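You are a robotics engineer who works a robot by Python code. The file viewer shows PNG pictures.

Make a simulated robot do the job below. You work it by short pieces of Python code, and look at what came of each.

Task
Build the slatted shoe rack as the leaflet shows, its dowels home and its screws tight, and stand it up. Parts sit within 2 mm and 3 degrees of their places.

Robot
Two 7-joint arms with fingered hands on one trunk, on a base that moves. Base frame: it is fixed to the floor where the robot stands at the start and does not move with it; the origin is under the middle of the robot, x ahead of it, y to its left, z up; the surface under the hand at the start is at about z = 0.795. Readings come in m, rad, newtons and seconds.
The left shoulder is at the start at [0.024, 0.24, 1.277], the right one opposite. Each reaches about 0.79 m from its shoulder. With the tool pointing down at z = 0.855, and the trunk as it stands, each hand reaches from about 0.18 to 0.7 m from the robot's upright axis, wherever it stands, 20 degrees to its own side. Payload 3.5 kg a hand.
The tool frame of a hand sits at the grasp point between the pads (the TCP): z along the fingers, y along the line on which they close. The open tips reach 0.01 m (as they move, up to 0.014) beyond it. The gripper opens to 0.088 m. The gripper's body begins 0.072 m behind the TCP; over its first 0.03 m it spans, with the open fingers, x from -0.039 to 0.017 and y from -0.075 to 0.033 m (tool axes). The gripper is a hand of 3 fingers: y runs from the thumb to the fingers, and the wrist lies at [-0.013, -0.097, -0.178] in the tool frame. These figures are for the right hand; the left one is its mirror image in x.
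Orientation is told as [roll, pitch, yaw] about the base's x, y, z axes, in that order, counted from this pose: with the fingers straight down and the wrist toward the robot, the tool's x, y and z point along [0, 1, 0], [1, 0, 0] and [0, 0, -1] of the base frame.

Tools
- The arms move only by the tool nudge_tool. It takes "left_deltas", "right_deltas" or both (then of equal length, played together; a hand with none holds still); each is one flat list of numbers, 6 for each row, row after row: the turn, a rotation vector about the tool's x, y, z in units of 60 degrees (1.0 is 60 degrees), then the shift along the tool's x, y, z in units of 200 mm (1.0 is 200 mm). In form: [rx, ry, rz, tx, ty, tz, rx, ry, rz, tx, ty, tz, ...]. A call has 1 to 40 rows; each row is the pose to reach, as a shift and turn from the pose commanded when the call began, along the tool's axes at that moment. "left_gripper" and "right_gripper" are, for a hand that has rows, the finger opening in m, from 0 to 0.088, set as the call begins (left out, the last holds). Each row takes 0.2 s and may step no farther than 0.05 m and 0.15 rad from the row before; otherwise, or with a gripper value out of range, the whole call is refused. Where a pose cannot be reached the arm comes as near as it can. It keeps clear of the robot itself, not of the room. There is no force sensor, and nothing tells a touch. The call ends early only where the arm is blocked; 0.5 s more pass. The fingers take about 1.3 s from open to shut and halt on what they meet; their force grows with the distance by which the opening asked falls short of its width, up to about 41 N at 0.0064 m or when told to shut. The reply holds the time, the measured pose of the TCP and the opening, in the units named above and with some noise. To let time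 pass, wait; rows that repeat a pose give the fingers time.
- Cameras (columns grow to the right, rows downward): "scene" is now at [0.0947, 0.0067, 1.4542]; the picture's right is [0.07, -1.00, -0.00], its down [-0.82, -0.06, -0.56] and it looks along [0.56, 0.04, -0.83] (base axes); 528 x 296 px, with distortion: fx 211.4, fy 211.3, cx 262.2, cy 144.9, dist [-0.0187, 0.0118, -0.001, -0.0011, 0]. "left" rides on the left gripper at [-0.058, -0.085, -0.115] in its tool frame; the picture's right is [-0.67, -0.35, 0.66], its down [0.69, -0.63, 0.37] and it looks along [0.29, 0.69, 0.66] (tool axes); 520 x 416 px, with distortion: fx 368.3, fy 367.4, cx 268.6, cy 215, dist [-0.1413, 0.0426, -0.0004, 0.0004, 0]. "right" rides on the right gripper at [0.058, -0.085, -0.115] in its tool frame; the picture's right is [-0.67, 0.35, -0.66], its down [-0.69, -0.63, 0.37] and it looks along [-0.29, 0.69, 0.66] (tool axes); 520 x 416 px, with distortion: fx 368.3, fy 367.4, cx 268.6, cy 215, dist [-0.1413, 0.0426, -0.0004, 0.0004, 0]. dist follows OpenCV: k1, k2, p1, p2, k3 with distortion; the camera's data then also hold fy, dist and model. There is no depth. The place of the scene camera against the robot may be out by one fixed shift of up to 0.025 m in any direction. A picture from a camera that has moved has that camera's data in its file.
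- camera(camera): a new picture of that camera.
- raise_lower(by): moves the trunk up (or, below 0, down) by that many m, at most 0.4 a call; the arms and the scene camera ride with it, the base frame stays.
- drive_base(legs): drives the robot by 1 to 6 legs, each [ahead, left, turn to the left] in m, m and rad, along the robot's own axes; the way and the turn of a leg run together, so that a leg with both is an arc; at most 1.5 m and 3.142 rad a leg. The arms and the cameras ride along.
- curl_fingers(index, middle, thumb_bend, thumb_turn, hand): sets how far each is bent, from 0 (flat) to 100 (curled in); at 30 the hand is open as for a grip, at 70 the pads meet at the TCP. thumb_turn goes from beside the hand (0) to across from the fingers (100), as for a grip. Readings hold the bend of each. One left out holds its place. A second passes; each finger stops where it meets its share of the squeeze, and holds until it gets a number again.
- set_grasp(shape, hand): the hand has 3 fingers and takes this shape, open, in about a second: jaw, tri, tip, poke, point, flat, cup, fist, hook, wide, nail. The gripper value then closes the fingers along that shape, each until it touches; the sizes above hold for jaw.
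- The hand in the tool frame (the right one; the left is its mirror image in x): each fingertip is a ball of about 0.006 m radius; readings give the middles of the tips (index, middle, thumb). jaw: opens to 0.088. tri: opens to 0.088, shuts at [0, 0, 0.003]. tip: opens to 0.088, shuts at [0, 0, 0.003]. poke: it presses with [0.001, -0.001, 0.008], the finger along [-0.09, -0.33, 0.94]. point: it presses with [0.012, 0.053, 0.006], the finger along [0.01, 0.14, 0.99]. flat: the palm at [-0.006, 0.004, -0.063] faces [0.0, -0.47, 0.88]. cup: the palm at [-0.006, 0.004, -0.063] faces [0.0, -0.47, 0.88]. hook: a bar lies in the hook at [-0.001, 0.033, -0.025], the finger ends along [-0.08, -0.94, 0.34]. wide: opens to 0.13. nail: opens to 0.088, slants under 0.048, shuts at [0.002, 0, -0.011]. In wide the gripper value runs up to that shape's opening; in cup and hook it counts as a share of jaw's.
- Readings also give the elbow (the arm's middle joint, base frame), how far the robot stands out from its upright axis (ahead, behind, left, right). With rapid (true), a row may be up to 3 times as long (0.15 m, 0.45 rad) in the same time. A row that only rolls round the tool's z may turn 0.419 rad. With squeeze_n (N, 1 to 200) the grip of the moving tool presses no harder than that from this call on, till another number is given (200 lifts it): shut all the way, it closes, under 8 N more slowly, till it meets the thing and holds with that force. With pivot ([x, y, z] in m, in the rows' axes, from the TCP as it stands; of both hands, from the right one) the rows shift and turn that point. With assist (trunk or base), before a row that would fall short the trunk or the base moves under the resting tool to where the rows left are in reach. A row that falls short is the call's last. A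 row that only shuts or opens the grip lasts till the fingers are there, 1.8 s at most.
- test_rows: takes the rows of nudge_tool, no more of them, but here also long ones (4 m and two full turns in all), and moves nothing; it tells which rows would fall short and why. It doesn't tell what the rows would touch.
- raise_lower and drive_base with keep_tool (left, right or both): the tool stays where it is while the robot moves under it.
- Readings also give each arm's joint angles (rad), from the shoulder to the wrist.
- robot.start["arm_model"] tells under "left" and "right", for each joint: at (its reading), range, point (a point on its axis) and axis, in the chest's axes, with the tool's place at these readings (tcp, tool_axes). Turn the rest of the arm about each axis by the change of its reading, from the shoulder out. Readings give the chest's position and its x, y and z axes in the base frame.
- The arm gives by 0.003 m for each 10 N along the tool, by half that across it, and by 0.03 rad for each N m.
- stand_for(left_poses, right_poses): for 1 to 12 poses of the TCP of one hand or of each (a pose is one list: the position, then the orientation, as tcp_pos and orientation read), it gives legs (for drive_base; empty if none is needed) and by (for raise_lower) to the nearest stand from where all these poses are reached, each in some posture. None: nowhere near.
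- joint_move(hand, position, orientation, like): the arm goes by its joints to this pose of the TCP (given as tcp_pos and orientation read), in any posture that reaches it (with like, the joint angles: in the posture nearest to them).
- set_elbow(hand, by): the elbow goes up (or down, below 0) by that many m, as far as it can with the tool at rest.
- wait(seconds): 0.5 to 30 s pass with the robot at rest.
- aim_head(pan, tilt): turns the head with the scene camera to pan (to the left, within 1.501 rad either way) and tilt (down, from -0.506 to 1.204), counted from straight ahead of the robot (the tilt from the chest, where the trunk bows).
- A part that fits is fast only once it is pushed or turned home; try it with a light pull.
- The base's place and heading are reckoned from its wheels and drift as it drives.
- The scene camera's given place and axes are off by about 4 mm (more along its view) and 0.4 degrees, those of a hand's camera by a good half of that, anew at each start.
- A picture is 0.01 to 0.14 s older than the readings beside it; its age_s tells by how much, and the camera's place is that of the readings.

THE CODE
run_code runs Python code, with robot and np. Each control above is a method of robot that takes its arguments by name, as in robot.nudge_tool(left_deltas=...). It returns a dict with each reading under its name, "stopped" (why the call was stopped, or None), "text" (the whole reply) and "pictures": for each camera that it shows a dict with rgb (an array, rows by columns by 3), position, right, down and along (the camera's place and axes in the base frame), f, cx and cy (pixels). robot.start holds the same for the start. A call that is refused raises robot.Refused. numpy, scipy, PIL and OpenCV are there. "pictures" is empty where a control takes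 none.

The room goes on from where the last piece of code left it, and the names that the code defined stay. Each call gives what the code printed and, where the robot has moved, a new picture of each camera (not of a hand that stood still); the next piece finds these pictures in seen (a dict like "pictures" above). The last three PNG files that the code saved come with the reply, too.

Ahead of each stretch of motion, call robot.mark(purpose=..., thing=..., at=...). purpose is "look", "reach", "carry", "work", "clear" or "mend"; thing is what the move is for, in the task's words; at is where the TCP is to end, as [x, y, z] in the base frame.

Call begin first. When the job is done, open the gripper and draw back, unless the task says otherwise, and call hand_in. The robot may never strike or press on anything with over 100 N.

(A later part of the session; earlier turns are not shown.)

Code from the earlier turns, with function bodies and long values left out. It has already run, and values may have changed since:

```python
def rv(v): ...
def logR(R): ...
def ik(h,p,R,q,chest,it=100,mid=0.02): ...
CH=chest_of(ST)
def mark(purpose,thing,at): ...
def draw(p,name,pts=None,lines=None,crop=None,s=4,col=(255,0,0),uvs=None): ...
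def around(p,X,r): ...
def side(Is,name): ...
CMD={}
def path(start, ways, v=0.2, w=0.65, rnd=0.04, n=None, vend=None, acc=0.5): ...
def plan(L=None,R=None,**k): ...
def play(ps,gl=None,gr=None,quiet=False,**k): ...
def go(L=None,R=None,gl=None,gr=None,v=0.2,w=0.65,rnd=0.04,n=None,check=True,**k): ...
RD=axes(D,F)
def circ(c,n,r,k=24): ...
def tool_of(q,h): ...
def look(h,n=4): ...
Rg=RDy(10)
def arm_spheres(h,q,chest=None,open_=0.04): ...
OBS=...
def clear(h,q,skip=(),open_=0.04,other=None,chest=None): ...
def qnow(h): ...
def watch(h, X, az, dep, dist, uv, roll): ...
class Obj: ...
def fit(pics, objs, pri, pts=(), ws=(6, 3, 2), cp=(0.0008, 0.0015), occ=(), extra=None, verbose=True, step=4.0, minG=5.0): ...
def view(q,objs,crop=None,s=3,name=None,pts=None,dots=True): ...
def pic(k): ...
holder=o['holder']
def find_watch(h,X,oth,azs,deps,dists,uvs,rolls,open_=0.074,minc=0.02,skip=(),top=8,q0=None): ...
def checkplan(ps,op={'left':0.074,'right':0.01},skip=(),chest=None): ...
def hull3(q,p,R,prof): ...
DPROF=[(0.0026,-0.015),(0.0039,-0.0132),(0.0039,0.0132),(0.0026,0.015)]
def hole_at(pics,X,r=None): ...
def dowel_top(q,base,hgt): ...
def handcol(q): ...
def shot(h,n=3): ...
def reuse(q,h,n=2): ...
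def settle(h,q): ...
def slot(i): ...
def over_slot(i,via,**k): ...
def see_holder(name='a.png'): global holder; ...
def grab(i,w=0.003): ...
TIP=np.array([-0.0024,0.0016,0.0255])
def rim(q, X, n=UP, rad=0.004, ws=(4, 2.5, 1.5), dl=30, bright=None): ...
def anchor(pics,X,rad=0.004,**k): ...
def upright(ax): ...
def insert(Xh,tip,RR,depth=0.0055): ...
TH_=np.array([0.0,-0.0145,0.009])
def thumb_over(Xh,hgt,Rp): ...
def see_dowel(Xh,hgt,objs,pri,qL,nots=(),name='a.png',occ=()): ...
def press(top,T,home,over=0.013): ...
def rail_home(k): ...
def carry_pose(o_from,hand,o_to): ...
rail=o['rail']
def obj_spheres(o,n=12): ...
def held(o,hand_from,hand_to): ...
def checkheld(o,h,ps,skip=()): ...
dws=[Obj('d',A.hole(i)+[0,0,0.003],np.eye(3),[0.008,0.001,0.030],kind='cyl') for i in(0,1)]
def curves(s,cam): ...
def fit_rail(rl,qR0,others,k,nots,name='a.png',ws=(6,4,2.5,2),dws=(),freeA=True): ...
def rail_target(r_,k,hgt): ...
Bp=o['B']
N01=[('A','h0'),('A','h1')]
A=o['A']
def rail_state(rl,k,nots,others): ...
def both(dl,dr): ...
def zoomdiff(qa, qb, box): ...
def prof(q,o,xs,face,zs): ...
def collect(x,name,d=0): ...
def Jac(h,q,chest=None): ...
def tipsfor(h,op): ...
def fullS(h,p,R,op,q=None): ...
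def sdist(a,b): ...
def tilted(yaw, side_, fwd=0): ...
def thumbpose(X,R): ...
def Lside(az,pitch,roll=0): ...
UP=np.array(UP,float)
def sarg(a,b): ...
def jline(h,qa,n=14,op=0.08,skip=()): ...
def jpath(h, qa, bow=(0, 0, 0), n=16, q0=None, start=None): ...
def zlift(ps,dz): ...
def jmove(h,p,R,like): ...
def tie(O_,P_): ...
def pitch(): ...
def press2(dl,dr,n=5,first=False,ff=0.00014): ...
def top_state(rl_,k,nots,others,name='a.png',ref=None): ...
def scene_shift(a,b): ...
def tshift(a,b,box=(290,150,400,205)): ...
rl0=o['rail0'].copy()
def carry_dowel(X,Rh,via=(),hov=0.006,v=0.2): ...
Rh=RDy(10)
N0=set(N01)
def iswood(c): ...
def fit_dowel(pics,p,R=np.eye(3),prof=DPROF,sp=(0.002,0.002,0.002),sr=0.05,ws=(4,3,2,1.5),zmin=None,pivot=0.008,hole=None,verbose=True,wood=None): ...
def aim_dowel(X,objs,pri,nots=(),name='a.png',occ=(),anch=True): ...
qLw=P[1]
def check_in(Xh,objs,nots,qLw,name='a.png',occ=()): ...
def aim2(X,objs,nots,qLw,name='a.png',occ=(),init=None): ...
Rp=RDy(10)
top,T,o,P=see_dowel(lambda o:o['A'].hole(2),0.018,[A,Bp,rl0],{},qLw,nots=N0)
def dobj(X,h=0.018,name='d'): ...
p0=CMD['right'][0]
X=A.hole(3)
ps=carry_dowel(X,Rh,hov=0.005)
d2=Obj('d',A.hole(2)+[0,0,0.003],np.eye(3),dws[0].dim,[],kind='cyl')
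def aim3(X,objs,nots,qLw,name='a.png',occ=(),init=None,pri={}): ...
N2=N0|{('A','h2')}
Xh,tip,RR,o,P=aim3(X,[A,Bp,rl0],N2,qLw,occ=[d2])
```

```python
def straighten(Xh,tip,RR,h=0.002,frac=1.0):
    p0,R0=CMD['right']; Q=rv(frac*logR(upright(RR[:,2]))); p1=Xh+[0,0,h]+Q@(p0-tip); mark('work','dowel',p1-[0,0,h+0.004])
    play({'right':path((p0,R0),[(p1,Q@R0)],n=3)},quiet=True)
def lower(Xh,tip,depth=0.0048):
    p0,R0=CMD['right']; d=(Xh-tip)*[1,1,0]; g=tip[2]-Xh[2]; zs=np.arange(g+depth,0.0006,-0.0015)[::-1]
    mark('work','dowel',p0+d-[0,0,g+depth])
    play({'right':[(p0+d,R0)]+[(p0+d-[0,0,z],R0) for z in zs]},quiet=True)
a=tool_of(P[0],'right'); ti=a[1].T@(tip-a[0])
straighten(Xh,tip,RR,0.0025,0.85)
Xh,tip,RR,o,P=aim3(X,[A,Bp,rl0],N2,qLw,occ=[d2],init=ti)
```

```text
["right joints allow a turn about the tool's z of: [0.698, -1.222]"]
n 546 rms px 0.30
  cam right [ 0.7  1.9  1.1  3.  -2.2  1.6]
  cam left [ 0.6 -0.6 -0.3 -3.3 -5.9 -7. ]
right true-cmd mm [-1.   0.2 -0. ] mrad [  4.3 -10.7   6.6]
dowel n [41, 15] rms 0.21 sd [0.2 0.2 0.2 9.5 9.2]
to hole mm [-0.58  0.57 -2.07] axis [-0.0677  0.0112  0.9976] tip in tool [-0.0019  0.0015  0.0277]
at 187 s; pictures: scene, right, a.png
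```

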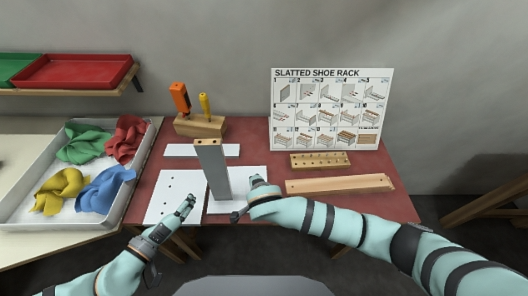

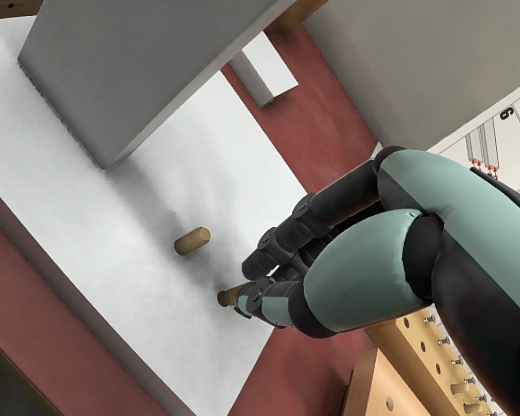

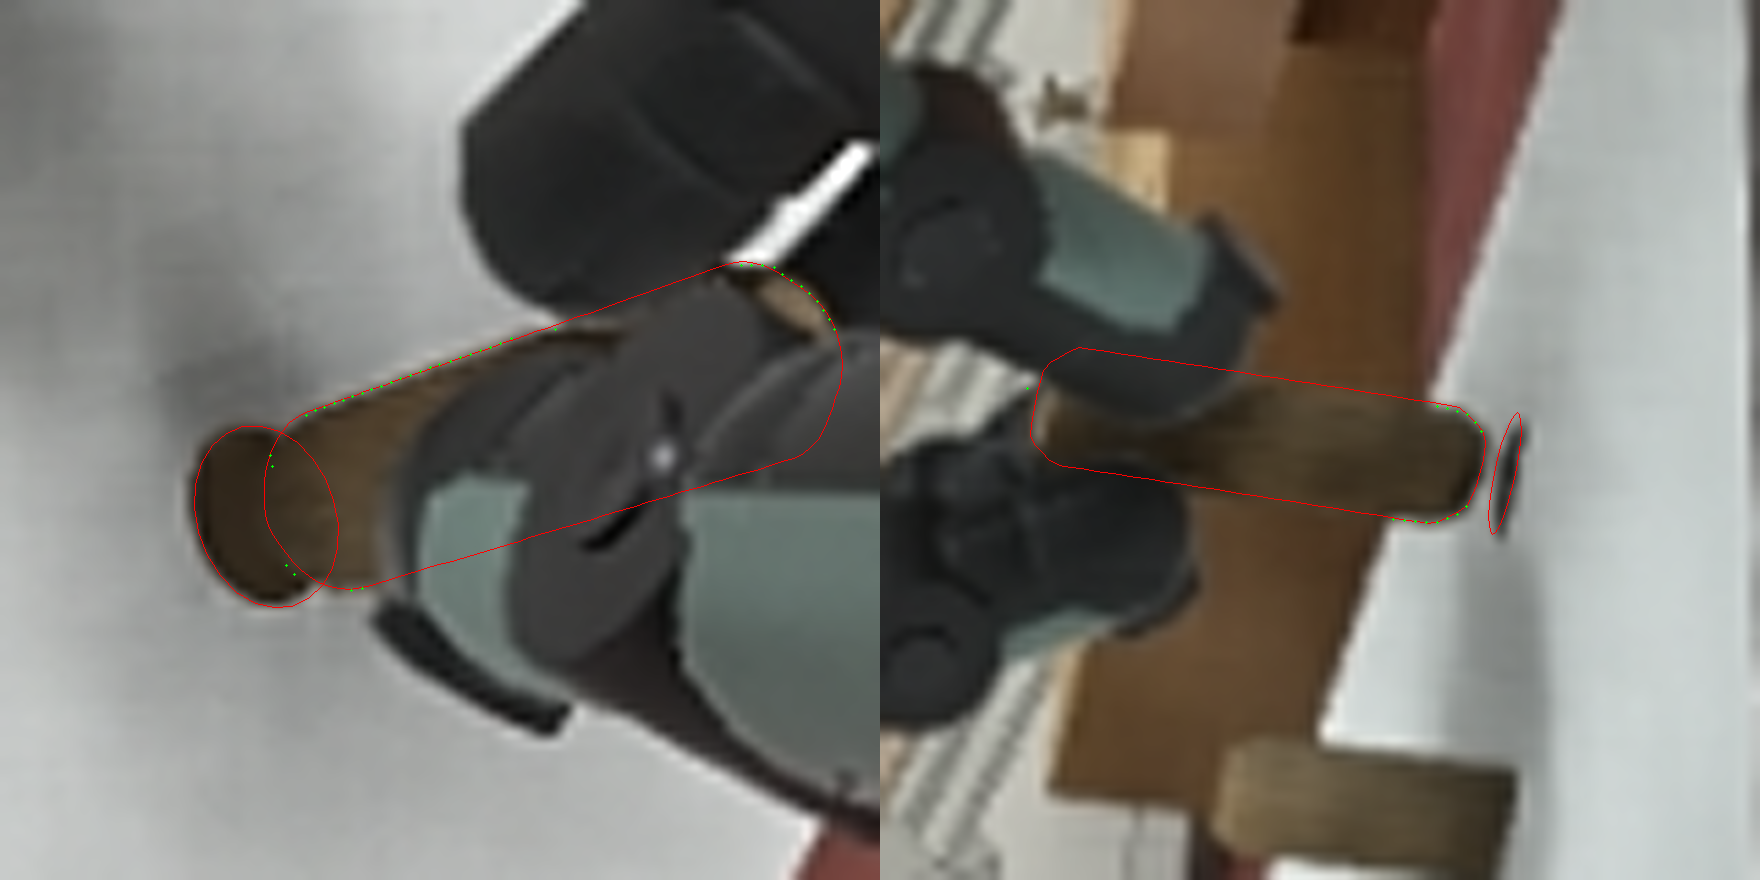

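```python
lower(Xh+[0.0002,0,0],tip,0.0052)
check_in(X,[A,Bp,rl0],N2|{('A','h3')},qLw,occ=[d2])
```

```text
["right joints allow a turn about the tool's z of: [0.698, -1.222]"]
dowel n [35, 24] rms 0.27 sd [ 0.2  0.1  0.2 11.5 14.7]
tip mm [-0.8  0.8 -1.1] [-0.0345 -0.0035  0.9994]
at 189 s; pictures: scene, right, a.png
```

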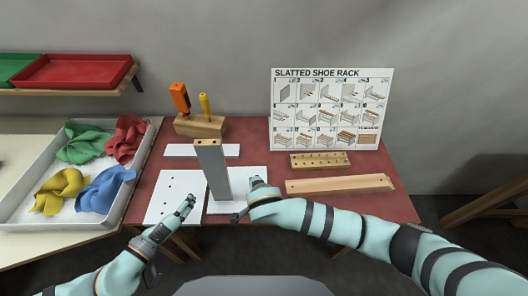

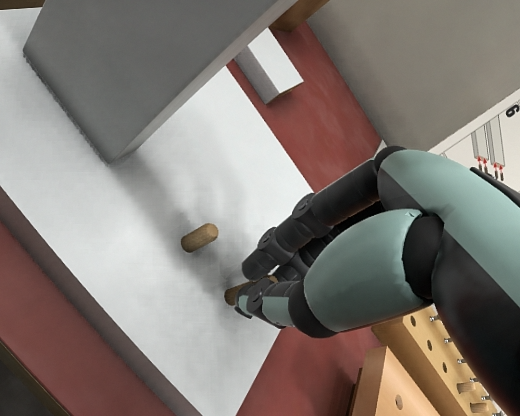

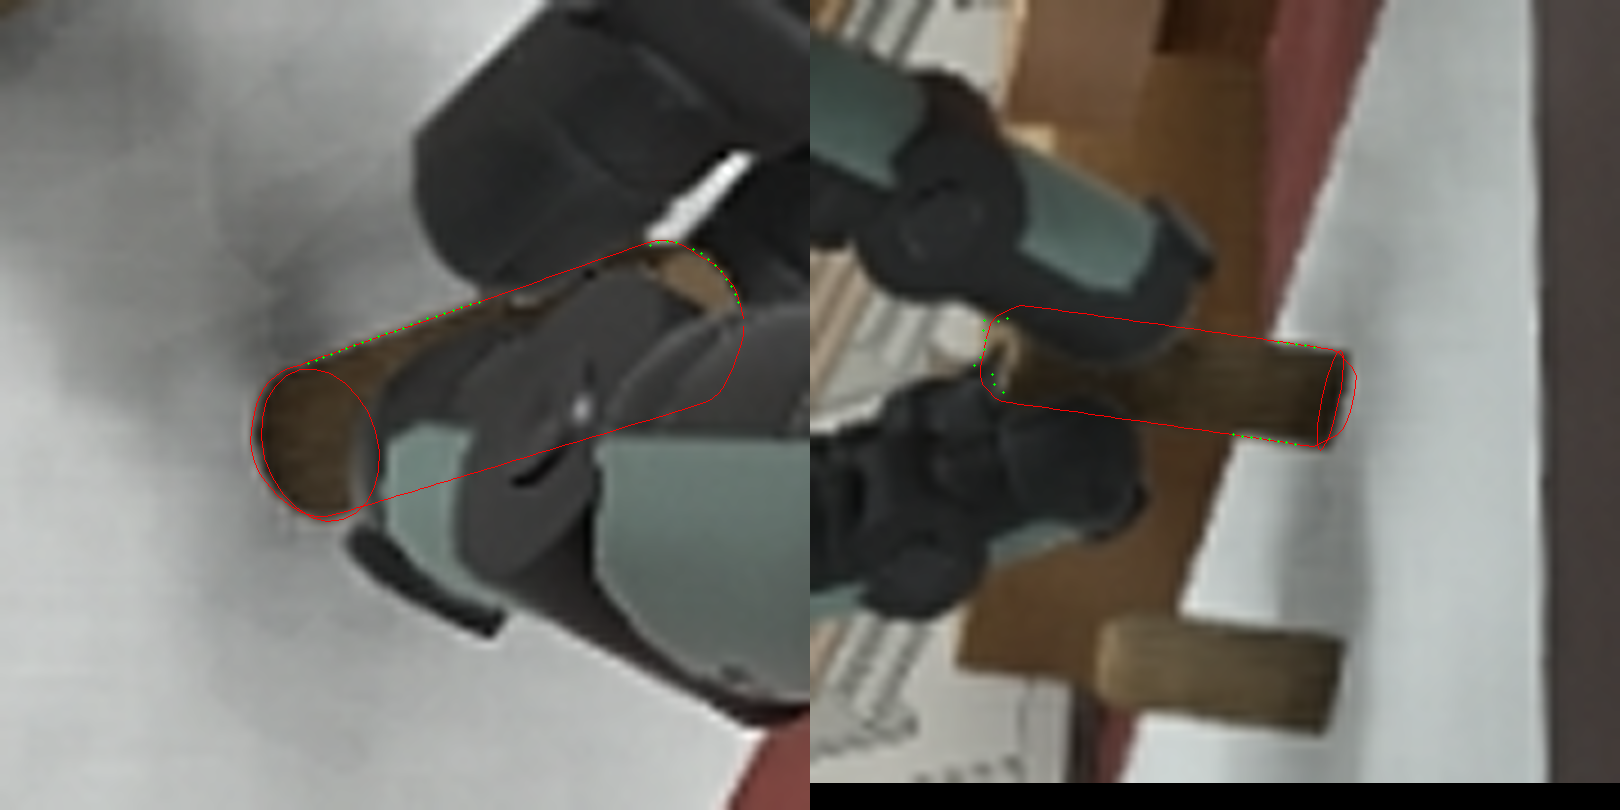

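```python
mark('work','dowel',X+[0,0,0.018]-Rp@TH_)
thumb_over(X,0.0265,Rp); N3=N2|{('A','h3')}
top,T,o,P=see_dowel(lambda o:o['A'].hole(3),0.027,[A,Bp,rl0],{},qLw,nots=N3,occ=[d2])
```

```text
right n 6 at [0.4988 0.2703 0.8537] err mm [0.4 2.1 0.9] rot [-0.004 -0.013  0.002] grip 0.0155 q [ 0.62  0.34 -1.09  1.68  0.54 -1.55  1.57]
["right joints allow a turn about the tool's z of: [0.873, -1.047]"]
n 437 rms px 0.34
  cam right [ 0.2  1.3  3.1  2.7 -1.  -3. ]
  cam left [ 0.8 -1.5  0.1 -7.4 -6.3 -5.9]
right true-cmd mm [ 0.7 -1.1  0.4] mrad [ -1.9 -14.1   6.7]
dowel n [73, 14] rms 0.29 sd [ 0.2  0.1  0.2 10.4 16.2]
top mm [-3.1  1.8 30.4] [-0.116   0.0618  0.9913]
thumb-top mm [ 3.9 -3.1  1.3]
at 191 s; pictures: scene, right, a.png
```

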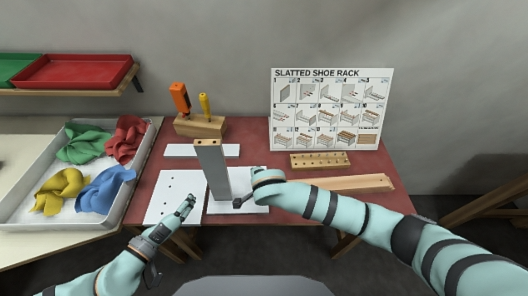

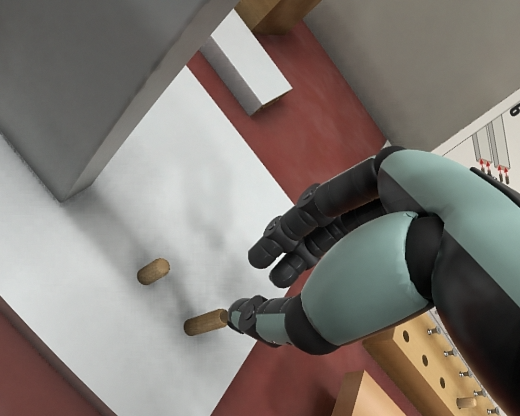

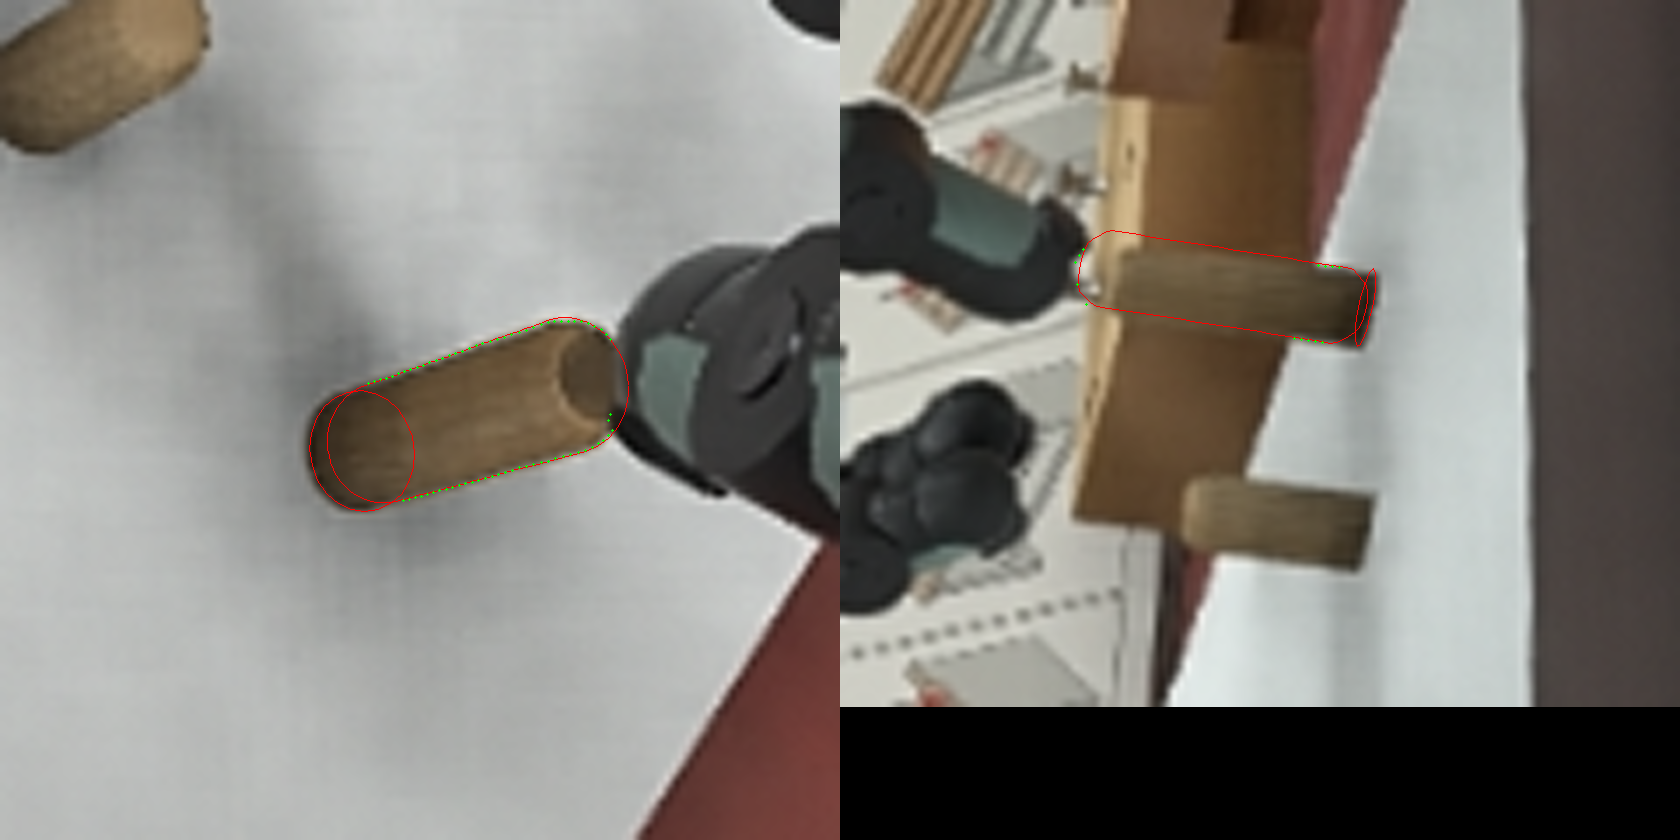

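```python
press(X+[0,0,0.027],T,X[2]+0.018)
top,T,o,P=see_dowel(lambda o:o['A'].hole(3),0.018,[A,Bp,rl0],{},qLw,nots=N3,occ=[d2])
```

```text
["right joints allow a turn about the tool's z of: [0.873, -1.047]"]
gives mm [-1.4  3.  11.9] [-0.0006, -0.0143, 0.0026]
["right joints allow a turn about the tool's z of: [0.873, -1.047]"]
n 442 rms px 0.34
  cam right [ 0.5  0.8  1.8  2.9 -2.3 -1.6]
  cam left [ 0.8 -1.5  0.3 -7.2 -6.3 -6. ]
right true-cmd mm [0.  2.2 0.4] mrad [ -0.7 -15.2   7.9]
dowel n [55, 10] rms 0.18 sd [ 0.4  0.2  0.7 25.1 39. ]
top mm [-0.3  0.3 18. ] [-0.0283  0.0077  0.9996]
thumb-top mm [ 0.1  1.2 16.2]
at 194 s; pictures: scene, a.png
```

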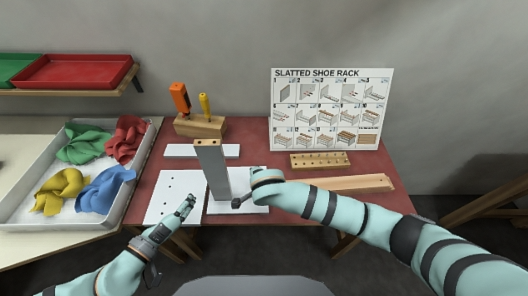

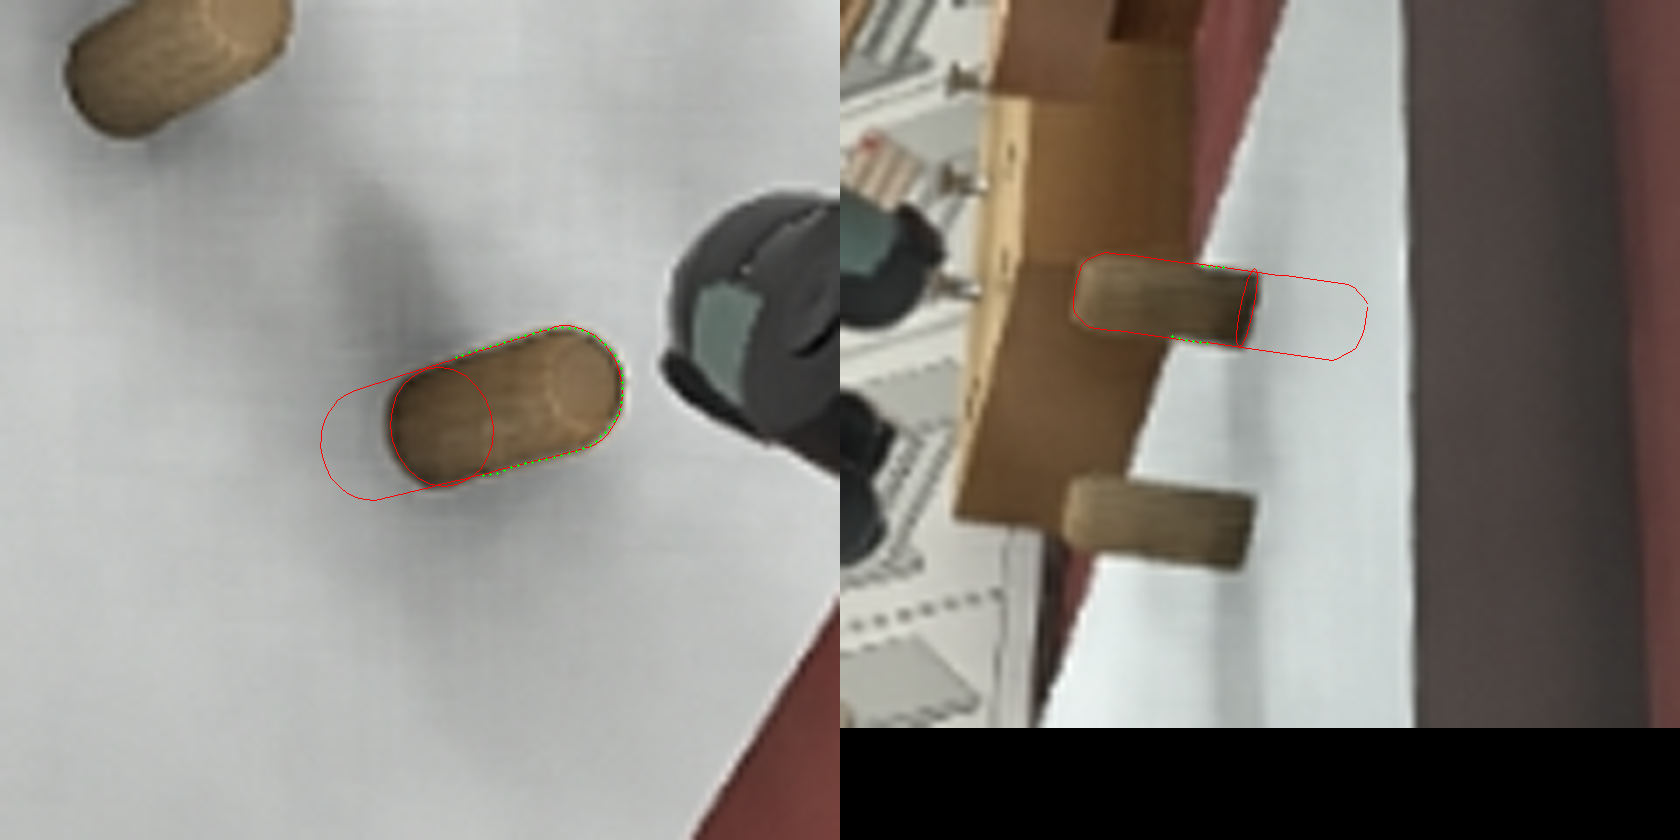

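```python
print(rail, OBS['rails'], OBS['block'])
d3=Obj('d',A.hole(3)+[0,0,0.003],np.eye(3),dws[0].dim,[],kind='cyl'); dws1=[d2,d3]
r1=Obj('rail1',np.array([0.679,0.477,0.8035]),rail.R.copy(),np.array([0.058,0.280,0.018]),rail.holes)
qR=shot('right',3); qS=look('scene',5); qS['cam']='scene'; qS['cp']=(0.003,0.004); qL=reuse(qLw,'left')
qS['S']=np.concatenate([arm_spheres(h,qnow(h),open_=0.06) for h in('left','right')])
for q in (qL,qR,qS): q['not']=set(N3)
o,P=fit([qR,qS,qL],[A,Bp,holder,rl0,r1],{'rail1':[.005,.005,0,0,0,.04,0,0,0],Bp.name:[.001,.001,0,0,0,.005,0,0,0]},ws=(6,4,3,2),cp=(0.0015,0.003),minG=3,occ=dws1)
r1=o['rail1']
view(P[0],o,s=2,name='a.png'); view(P[1],o,crop=(130,70,330,230),s=7,name='b.png')
```

```text
rail p [0.6799 0.4488 0.8202] z-axis [0. 0. 1.] x-axis [ 1.     -0.0002  0.    ] dim [ 58. 280.  18.] (array([0.678, 0.465, 0.812]), array([0.029, 0.158, 0.017]), array([[1., 0., 0.],
       [0., 1., 0.],
       [0., 0., 1.]])) (array([0.7879, 0.4991, 0.8308]), array([0.0346, 0.0967, 0.0324]), array([[ 0.987 ,  0.1609,  0.    ],
       [-0.1609,  0.987 ,  0.    ],
       [ 0.    ,  0.    ,  1.    ]]))
n 1074 rms px 0.33
  B p [0.4943 0.5196 0.8027] z-axis [0. 0. 1.] x-axis [ 0.0132 -0.9999  0.    ] dim [170. 190.  18.] | d [ 0.4 -2.7  0.   0.   0.   7.3] sd [0.2 0.1 0.  0.  0.  1.5 0.  0.  0. ]
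  rail1 p [0.6763 0.4777 0.8035] z-axis [0. 0. 1.] x-axis [1.    0.003 0.   ] dim [ 58. 280.  18.] | d [-2.7  0.7  0.   0.   0.   3.1] sd [0.4 0.3 0.  0.  0.  3.2 0.  0.  0. ]
  cam right [ 1.  -0.2  1.6 -5.  -4.2  5.9]
  cam scene [-3.5 -3.   7.3 -4.2  6.4 -3. ]
  cam left [ 0.7 -1.2  0.5 -6.  -6.3 -5.1]
at 194 s; pictures: a.png, b.png
```

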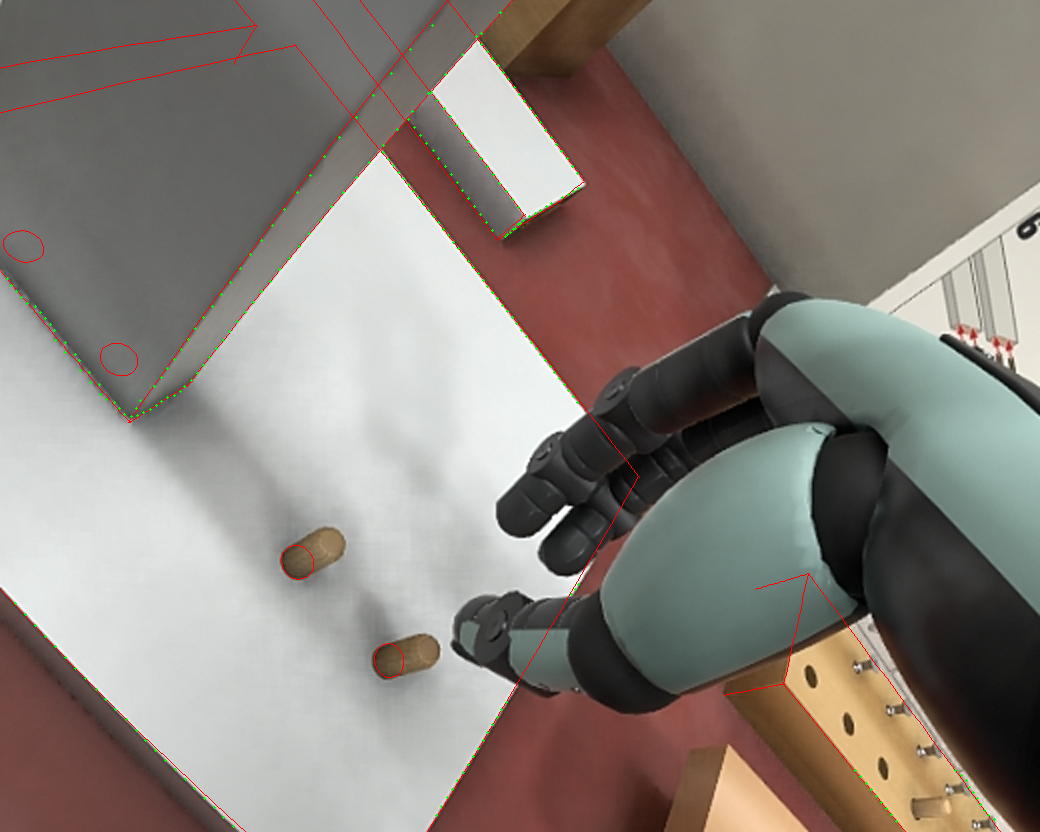

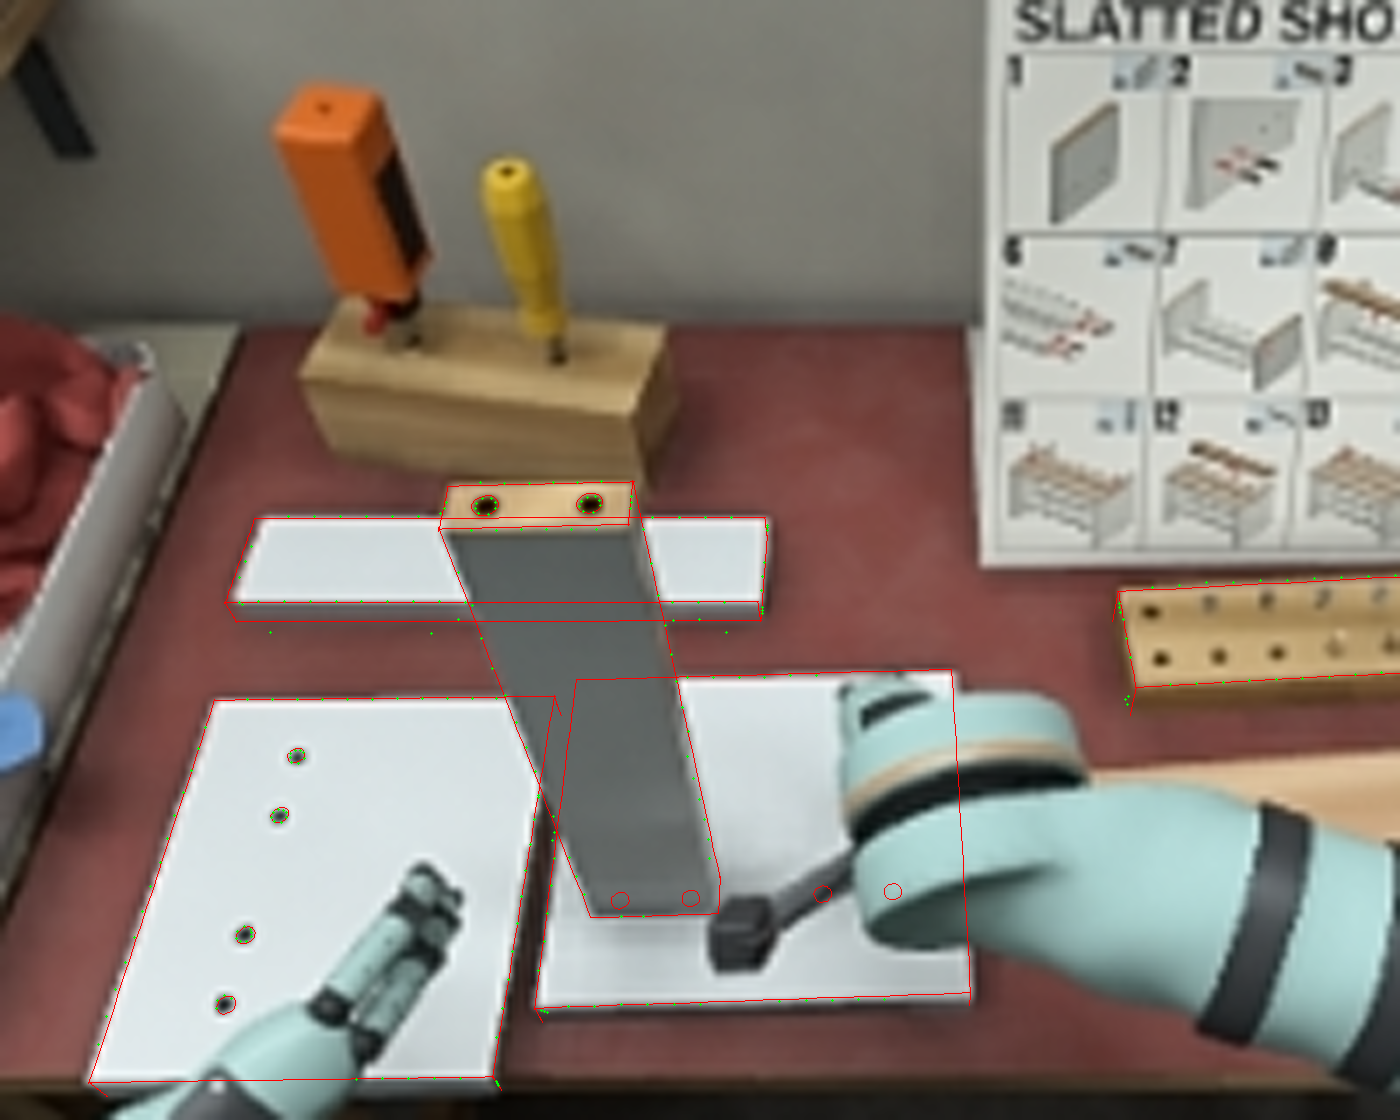

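```python
Bp=o[Bp.name]; OBS['B']=Bp.box(); OBS['rails']=r1.box()
g1=(r1.W([0,0.006,0.0035]),r1.R@RD); print(g1, rail_home(1))
h1=rail_home(1); 
# in-hand pose at the goal
def rail_goal(r_,k,hgt):
    t=rail_home(k); t.p=t.p+[0,0,hgt+0.0005]; t.dim=r_.dim; return t
ph,Rph=carry_pose(r1,g1,rail_goal(r1,1,0.018)); print(ph,Rph)
ql_,e=ik('left',ph,Rph,np.array([0.27,0.84,-1.14,2.03,-1.17,-0.7,0.6]),CH,60); print(ql_,e,clear('left',ql_,open_=0.058))
X1=(A.hole(2)+A.hole(3))/2+[0,0,0.012]
oth=[arm_spheres('left',ql_,open_=0.07),obj_spheres(rail_goal(r1,1,0.018))]
res=find_watch('right',X1,oth,[35,45,55],[18,24],[0.2,0.23],[(170,110),(120,120)],[-40,-25,-10],open_=0.016,top=10)
ps=plan(L=[(np.array([0.50,0.535,0.91]),rv(0.45*logR(g1[1]@CMD['left'][1].T))@CMD['left'][1]),(np.array([0.63,0.52,0.89]),g1[1]),(g1[0]+[-0.003,0,0.035],g1[1])],rnd=0.05)
checkplan(ps,op={'left':0.07,'right':0.016})
```

```text
(array([0.6762, 0.4837, 0.807 ]), array([[-0.003,  1.   ,  0.   ],
       [ 1.   ,  0.003,  0.   ],
       [ 0.   ,  0.   , -1.   ]])) rail1 p [0.4836 0.2817 0.9518] z-axis [-0.9995 -0.0331  0.    ] x-axis [ 0.0331 -0.9995  0.    ] dim [ 58. 280.  18.]
[0.4801 0.2815 0.9763] [[ 0.      0.0331  0.9995]
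 [-0.     -0.9995  0.0331]
 [ 1.      0.      0.    ]]
[ 0.3441  0.5589 -1.1886  1.965  -0.9183 -0.7988  0.2611] 2.3591879336185865e-05 (0.02, 'rail0')
(35, 24, 0.23, (120, 120), -25) [0.4606 0.1654 0.8768] [ 0.52  0.02 -0.85] [ 0.48  0.85 -1.34  2.04 -0.31 -1.03  1.51] (0.036, 'slats')
(35, 24, 0.23, (170, 110), -25) [0.4572 0.1692 0.8664] [ 0.46 -0.05 -0.88] [ 0.55  0.84 -1.37  2.04 -0.12 -1.06  1.34] (0.027, 'slats')
(35, 18, 0.23, (170, 110), -40) [0.457  0.1734 0.876 ] [ 0.66 -0.12 -0.74] [ 0.61  0.81 -1.52  2.03 -0.34 -1.19  1.37] (0.026, 'other')
(35, 18, 0.23, (120, 120), -40) [0.4582 0.1713 0.8873] [ 0.7  -0.03 -0.71] [ 0.55  0.84 -1.49  2.02 -0.54 -1.15  1.54] (0.031, 'other')
(35, 18, 0.23, (170, 110), -25) [0.454  0.167  0.8572] [ 0.54 -0.   -0.84] [ 0.49  0.83 -1.39  1.99 -0.38 -1.    1.48] (0.022, 'slats')
(35, 18, 0.23, (120, 120), -25) [0.4565 0.1625 0.8675] [ 0.59  0.07 -0.8 ] [ 0.42  0.84 -1.34  1.98 -0.58 -0.99  1.68] (0.031, 'slats')
(45, 24, 0.23, (120, 120), -25) [0.4811 0.1632 0.8768] [ 0.51  0.11 -0.85] [ 0.51  0.9  -1.28  1.97 -0.36 -0.69  1.36] (0.027, 'slats')
(45, 18, 0.23, (120, 120), -40) [0.4778 0.1686 0.8873] [ 0.69  0.09 -0.71] [ 0.54  0.9  -1.4   1.96 -0.71 -0.79  1.49] (0.037, 'slats')
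(45, 18, 0.2, (120, 120), -40) [0.4979 0.1887 0.878 ] [ 0.69  0.09 -0.71] [ 0.58  0.82 -1.4   1.87 -0.68 -0.77  1.48] (0.021, 'other')
(45, 18, 0.23, (170, 110), -40) [0.4762 0.1704 0.876 ] [ 0.67 -0.   -0.74] [ 0.63  0.89 -1.47  1.97 -0.47 -0.84  1.28] (0.028, 'slats')
left ik err 0.0001 max dq [0.12 0.11 0.06 0.19 0.3  0.07 0.14] end [ 0.83  0.59 -1.    1.09  0.8  -0.92  1.1 ] [(42, 'B'), (46, 'ra'), (53, 'B'), (60, 'B'), (67, 'B'), (70, 'B'), (71, 'B'), (67, 'ra'), (47, 'ra'), (40, 'ra'), (47, 'ra'), (40, 'ra'), (22, 'bl'), (16, 'bl')]
every row is in reach
at 194 s; pictures: scene
```

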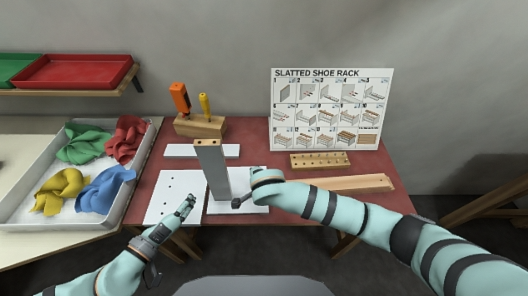

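```python
pwr,Rwr=watch('right',X1,45,18,0.23,(120,120),-40)
mark('reach','second rail',g1[0])
p0=CMD['right'][0]
ps=plan(L=[(np.array([0.50,0.535,0.91]),rv(0.45*logR(g1[1]@CMD['left'][1].T))@CMD['left'][1]),(np.array([0.63,0.52,0.89]),g1[1]),(g1[0]+[-0.003,0,0.035],g1[1])],R=[(p0+[0,-0.02,0.025],rv(0.2*logR(Rwr@CMD['right'][1].T))@CMD['right'][1]),(pwr,Rwr)],rnd=0.05)
checkplan(ps,op={'left':0.07,'right':0.016})
play(ps,gl=0.069)
qL=shot('left',3); qR=shot('right',3); qS=look('scene',3); qS['cam']='scene'; qS['cp']=(0.004,0.005)
qS['S']=np.concatenate([arm_spheres(h,qnow(h),open_=0.06) for h in('left','right')])
for q in (qL,qR,qS): q['not']=set(N3)
o,P=fit([qL,qR,qS],[A,Bp,holder,rl0,r1],{'rail1':[.002,.002,0,0,0,.02,0,0,0]},ws=(8,5,3,2),cp=(0.0015,0.003),minG=3,occ=dws1)
settle('left',P[0]); settle('right',P[1]); r1=o['rail1']; qRw=P[1]
view(P[0],o,s=2,name='a.png'); view(P[1],o,s=2,name='b.png')
```

```text
left ik err 0.0001 max dq [0.12 0.11 0.06 0.19 0.3  0.07 0.14] end [ 0.83  0.59 -1.    1.09  0.8  -0.92  1.1 ] [(42, 'B'), (46, 'ra'), (53, 'B'), (60, 'B'), (67, 'B'), (70, 'B'), (71, 'B'), (67, 'ra'), (47, 'ra'), (40, 'ra'), (47, 'ra'), (40, 'ra'), (22, 'bl'), (16, 'bl')]
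right ik err 0.0001 max dq [0.01 0.06 0.04 0.06 0.16 0.08 0.03] end [ 0.55  0.91 -1.41  1.96 -0.71 -0.79  1.49] [(36, 'A'), (41, 'A'), (49, 'A'), (56, 'A'), (52, 'sl'), (45, 'sl'), (39, 'sl'), (36, 'sl'), (35, 'sl'), (35, 'sl'), (36, 'sl'), (36, 'sl'), (37, 'sl'), (37, 'sl')]
every row is in reach
left n 14 at [0.6747 0.489  0.843 ] err mm [1.5 5.3 1. ] rot [-0.001  0.003 -0.002] grip 0.068 q [ 0.84  0.61 -1.02  1.11  0.82 -0.92  1.1 ]
right n 14 at [0.4771 0.1693 0.8887] err mm [-0.6  0.8  1.4] rot [ 0.004 -0.007  0.001] grip 0.0166 q [ 0.55  0.91 -1.42  1.98 -0.71 -0.82  1.5 ]
["left joints allow a turn about the tool's z of: [0.349, -1.222]", "right joints allow a turn about the tool's z of: [2.094, -1.92]"]
n 807 rms px 0.29
  rail1 p [0.6761 0.4766 0.8035] z-axis [0. 0. 1.] x-axis [ 1.     -0.0006  0.    ] dim [ 58. 280.  18.] | d [-0.2 -1.1  0.   0.   0.  -3.6] sd [0.4 0.3 0.  0.  0.  2.3 0.  0.  0. ]
  cam left [ 1.8  1.2 -0.9 -3.9  3.3  0.4]
  cam right [-2.3  3.8  3.8  6.2  1.6  4.2]
  cam scene [-4.4 -3.5  8.3 -5.1  7.5 -2.8]
left true-cmd mm [-1.   2.9  0.4] mrad [-2.   9.2 -2.2]
right true-cmd mm [ 0.9 -0.8 -1.2] mrad [ 7.1 -9.3  7.8]
at 198 s; pictures: scene, right, left, a.png, b.png
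```

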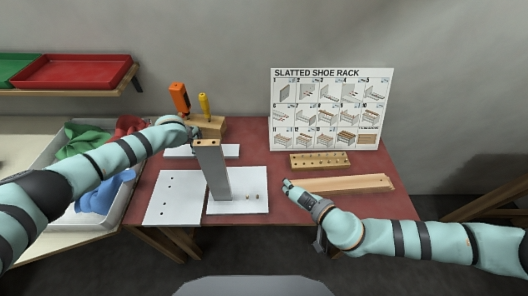

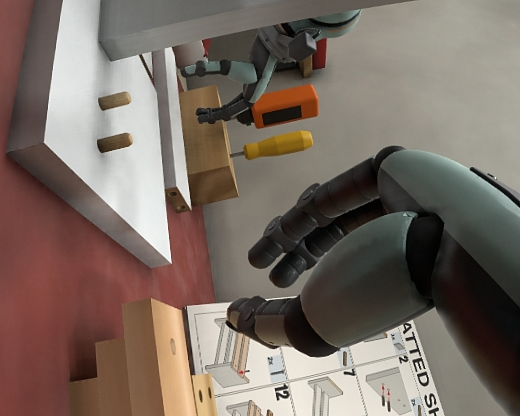

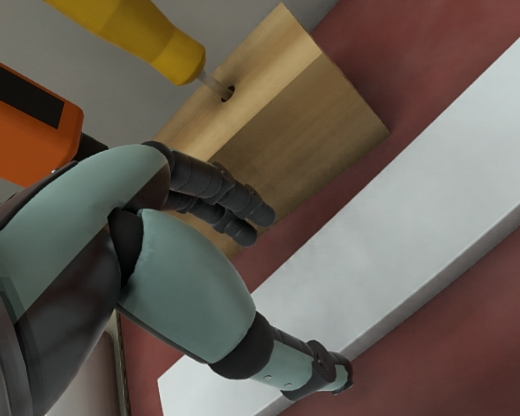

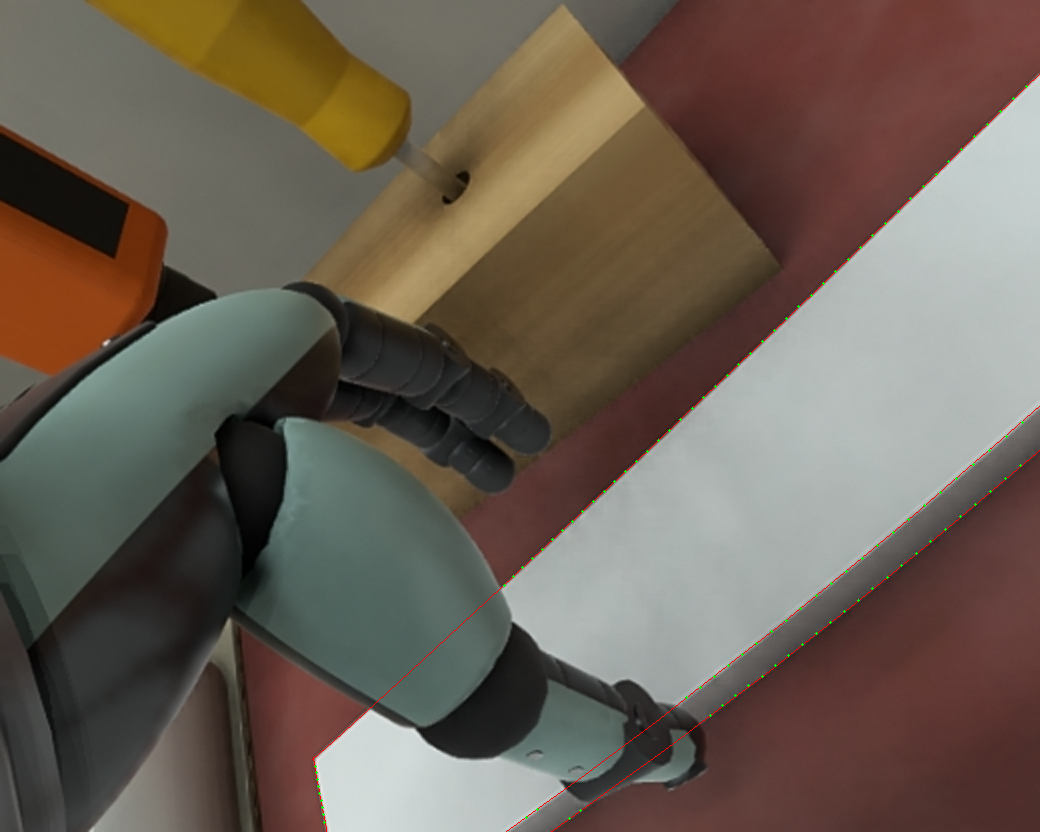

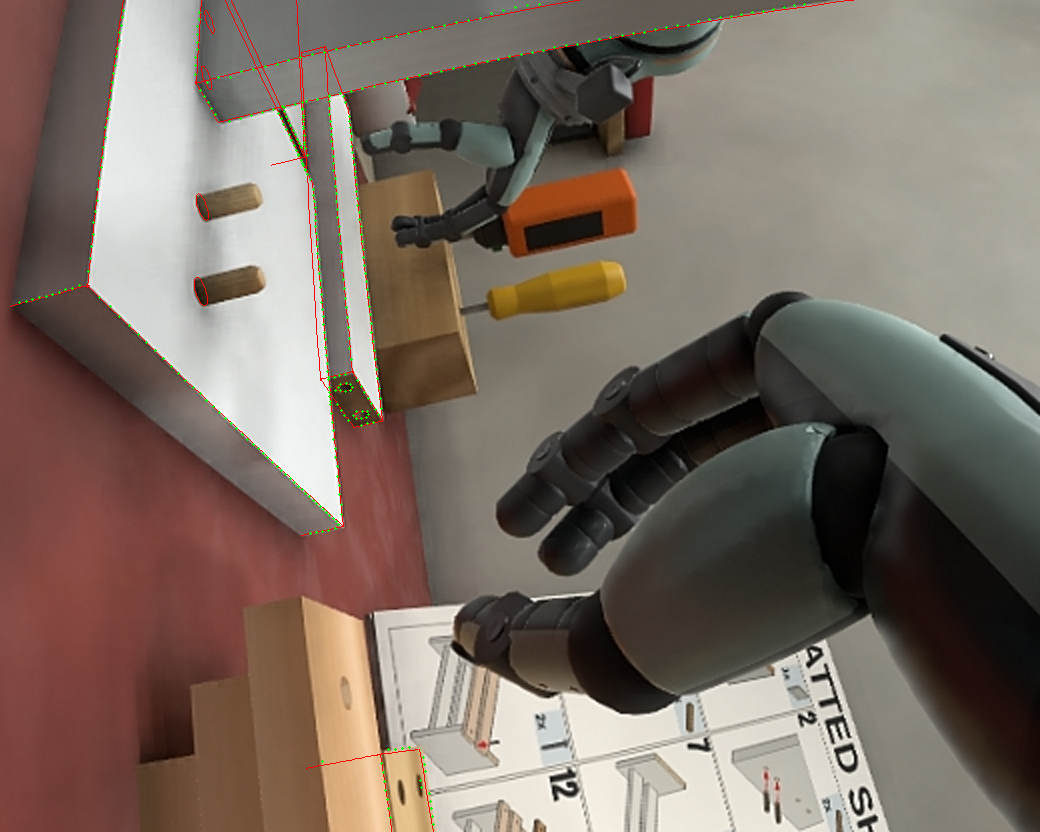

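```python
g1=(r1.W([0,0.007,0.0035]),r1.R@RD); mark('reach','second rail',g1[0])
go(L=[(g1[0]+[0,0,0.02],g1[1]),g1],v=0.08,quiet=True)
r=play({'left':[CMD['left']]},gl=0.0,squeeze_n=30); print(r['left_fingertips'])
qL=shot('left',2); qR=reuse(qRw,'right'); 
for q in (qL,qR): q['not']=set(N3)
o,P=fit([qL,qR],[A,Bp,rl0,r1],{'rail1':[.002,.002,0.001,0.01,0.03,.02,0,0,0]},ws=(6,3,2),cp=(0.0015,0.003),minG=3,occ=dws1)
settle('left',P[0]); r1=o['rail1']; print(CMD['left'][1].T@(r1.p-CMD['left'][0]))
ph,Rph=carry_pose(r1,CMD['left'],rail_goal(r1,1,0.018)); p0,R0=CMD['left']; dR=logR(Rph@R0.T); Rf=lambda f:rv(f*dR)@R0
ways=[(p0+[0,0,0.025],R0),(p0+[-0.05,0.025,0.10],Rf(0.33)),(np.array([0.55,0.515,1.0]),Rf(0.85)),(np.array([0.415,0.47,1.01]),Rf(1)),(np.array([0.415,0.285,1.01]),Rph),(ph+[0,0,0.016],Rph)]
ps=plan(L=ways,rnd=0.05,v=0.2); print(len(ps['left']))
checkplan(ps,op={'left':0.058,'right':0.016},skip=('rails',)); checkheld(r1,'left',ps,skip=('rails',))
view(P[0],o,s=2,name='a.png')
```

```text
["left joints allow a turn about the tool's z of: [0.175, -0.873]"]
left n 1 at [0.6783 0.4839 0.8079] err mm [2.2 0.3 0.9] rot [-0.001  0.003  0.001] grip 0.0522 q [ 0.84  0.52 -1.04  0.93  0.77 -0.79  1.04]
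["left joints allow a turn about the tool's z of: [0.175, -0.873]"]
[[-0.0047, 0.0311, 0.0034], [0.0092, 0.0325, 0.0033], [0.0003, -0.0334, 0.0024]]
n 465 rms px 0.28
  rail1 p [0.6765 0.4785 0.8032] z-axis [-0.0109 -0.0006  0.9999] x-axis [0.9999 0.0014 0.0109] dim [ 58. 280.  18.] | d [  0.4   1.9  -0.3   0.6 -10.9   2. ] sd [1.  0.7 0.3 1.3 2.6 3.  0.  0.  0. ]
  cam left [ 0.8 -0.1 -0.5 -2.4  2.2 -0.2]
  cam right [-0.6  0.1  0.7  2.3  1.4  0. ]
left true-cmd mm [0.4 0.4 0.3] mrad [-1.4  5.3  3.8]
[-0.0055 -0.      0.0041]
27
left ik err 0.0001 max dq [0.05 0.15 0.05 0.15 0.14 0.07 0.17] end [ 0.52  0.62 -1.35  2.03 -0.77 -1.03  0.38] [(10, 'ta'), (20, 'bl'), (31, 'bl'), (34, 'ra'), (23, 'ra'), (22, 'ra'), (31, 'ra'), (41, 'ra'), (54, 'ra'), (68, 'ra'), (70, 'ra'), (64, 'ra'), (59, 'ra'), (58, 'ra'), (58, 'ra'), (47, 'ra'), (39, 'ra'), (34, 'ra'), (40, 'ra'), (43, 'ra'), (46, 'ra'), (49, 'ra'), (51, 'ra'), (46, 'ra'), (27, 'ra'), (19, 'ra'), (20, 'ra')]
every row is in reach
held [(3, 'ta'), (20, 'ta'), (22, 'ta'), (12, 'A'), (8, 'A'), (9, 'A'), (10, 'A'), (10, 'A'), (10, 'A'), (11, 'B'), (13, 'B'), (15, 'B'), (19, 'B'), (25, 'B'), (32, 'B'), (37, 'B'), (40, 'B'), (42, 'ra'), (43, 'ra'), (40, 'ra'), (40, 'ra'), (41, 'ra'), (43, 'ra'), (43, 'ra'), (31, 'ra'), (27, 'ra'), (27, 'ra')]
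at 200 s; pictures: scene, left, a.png
```

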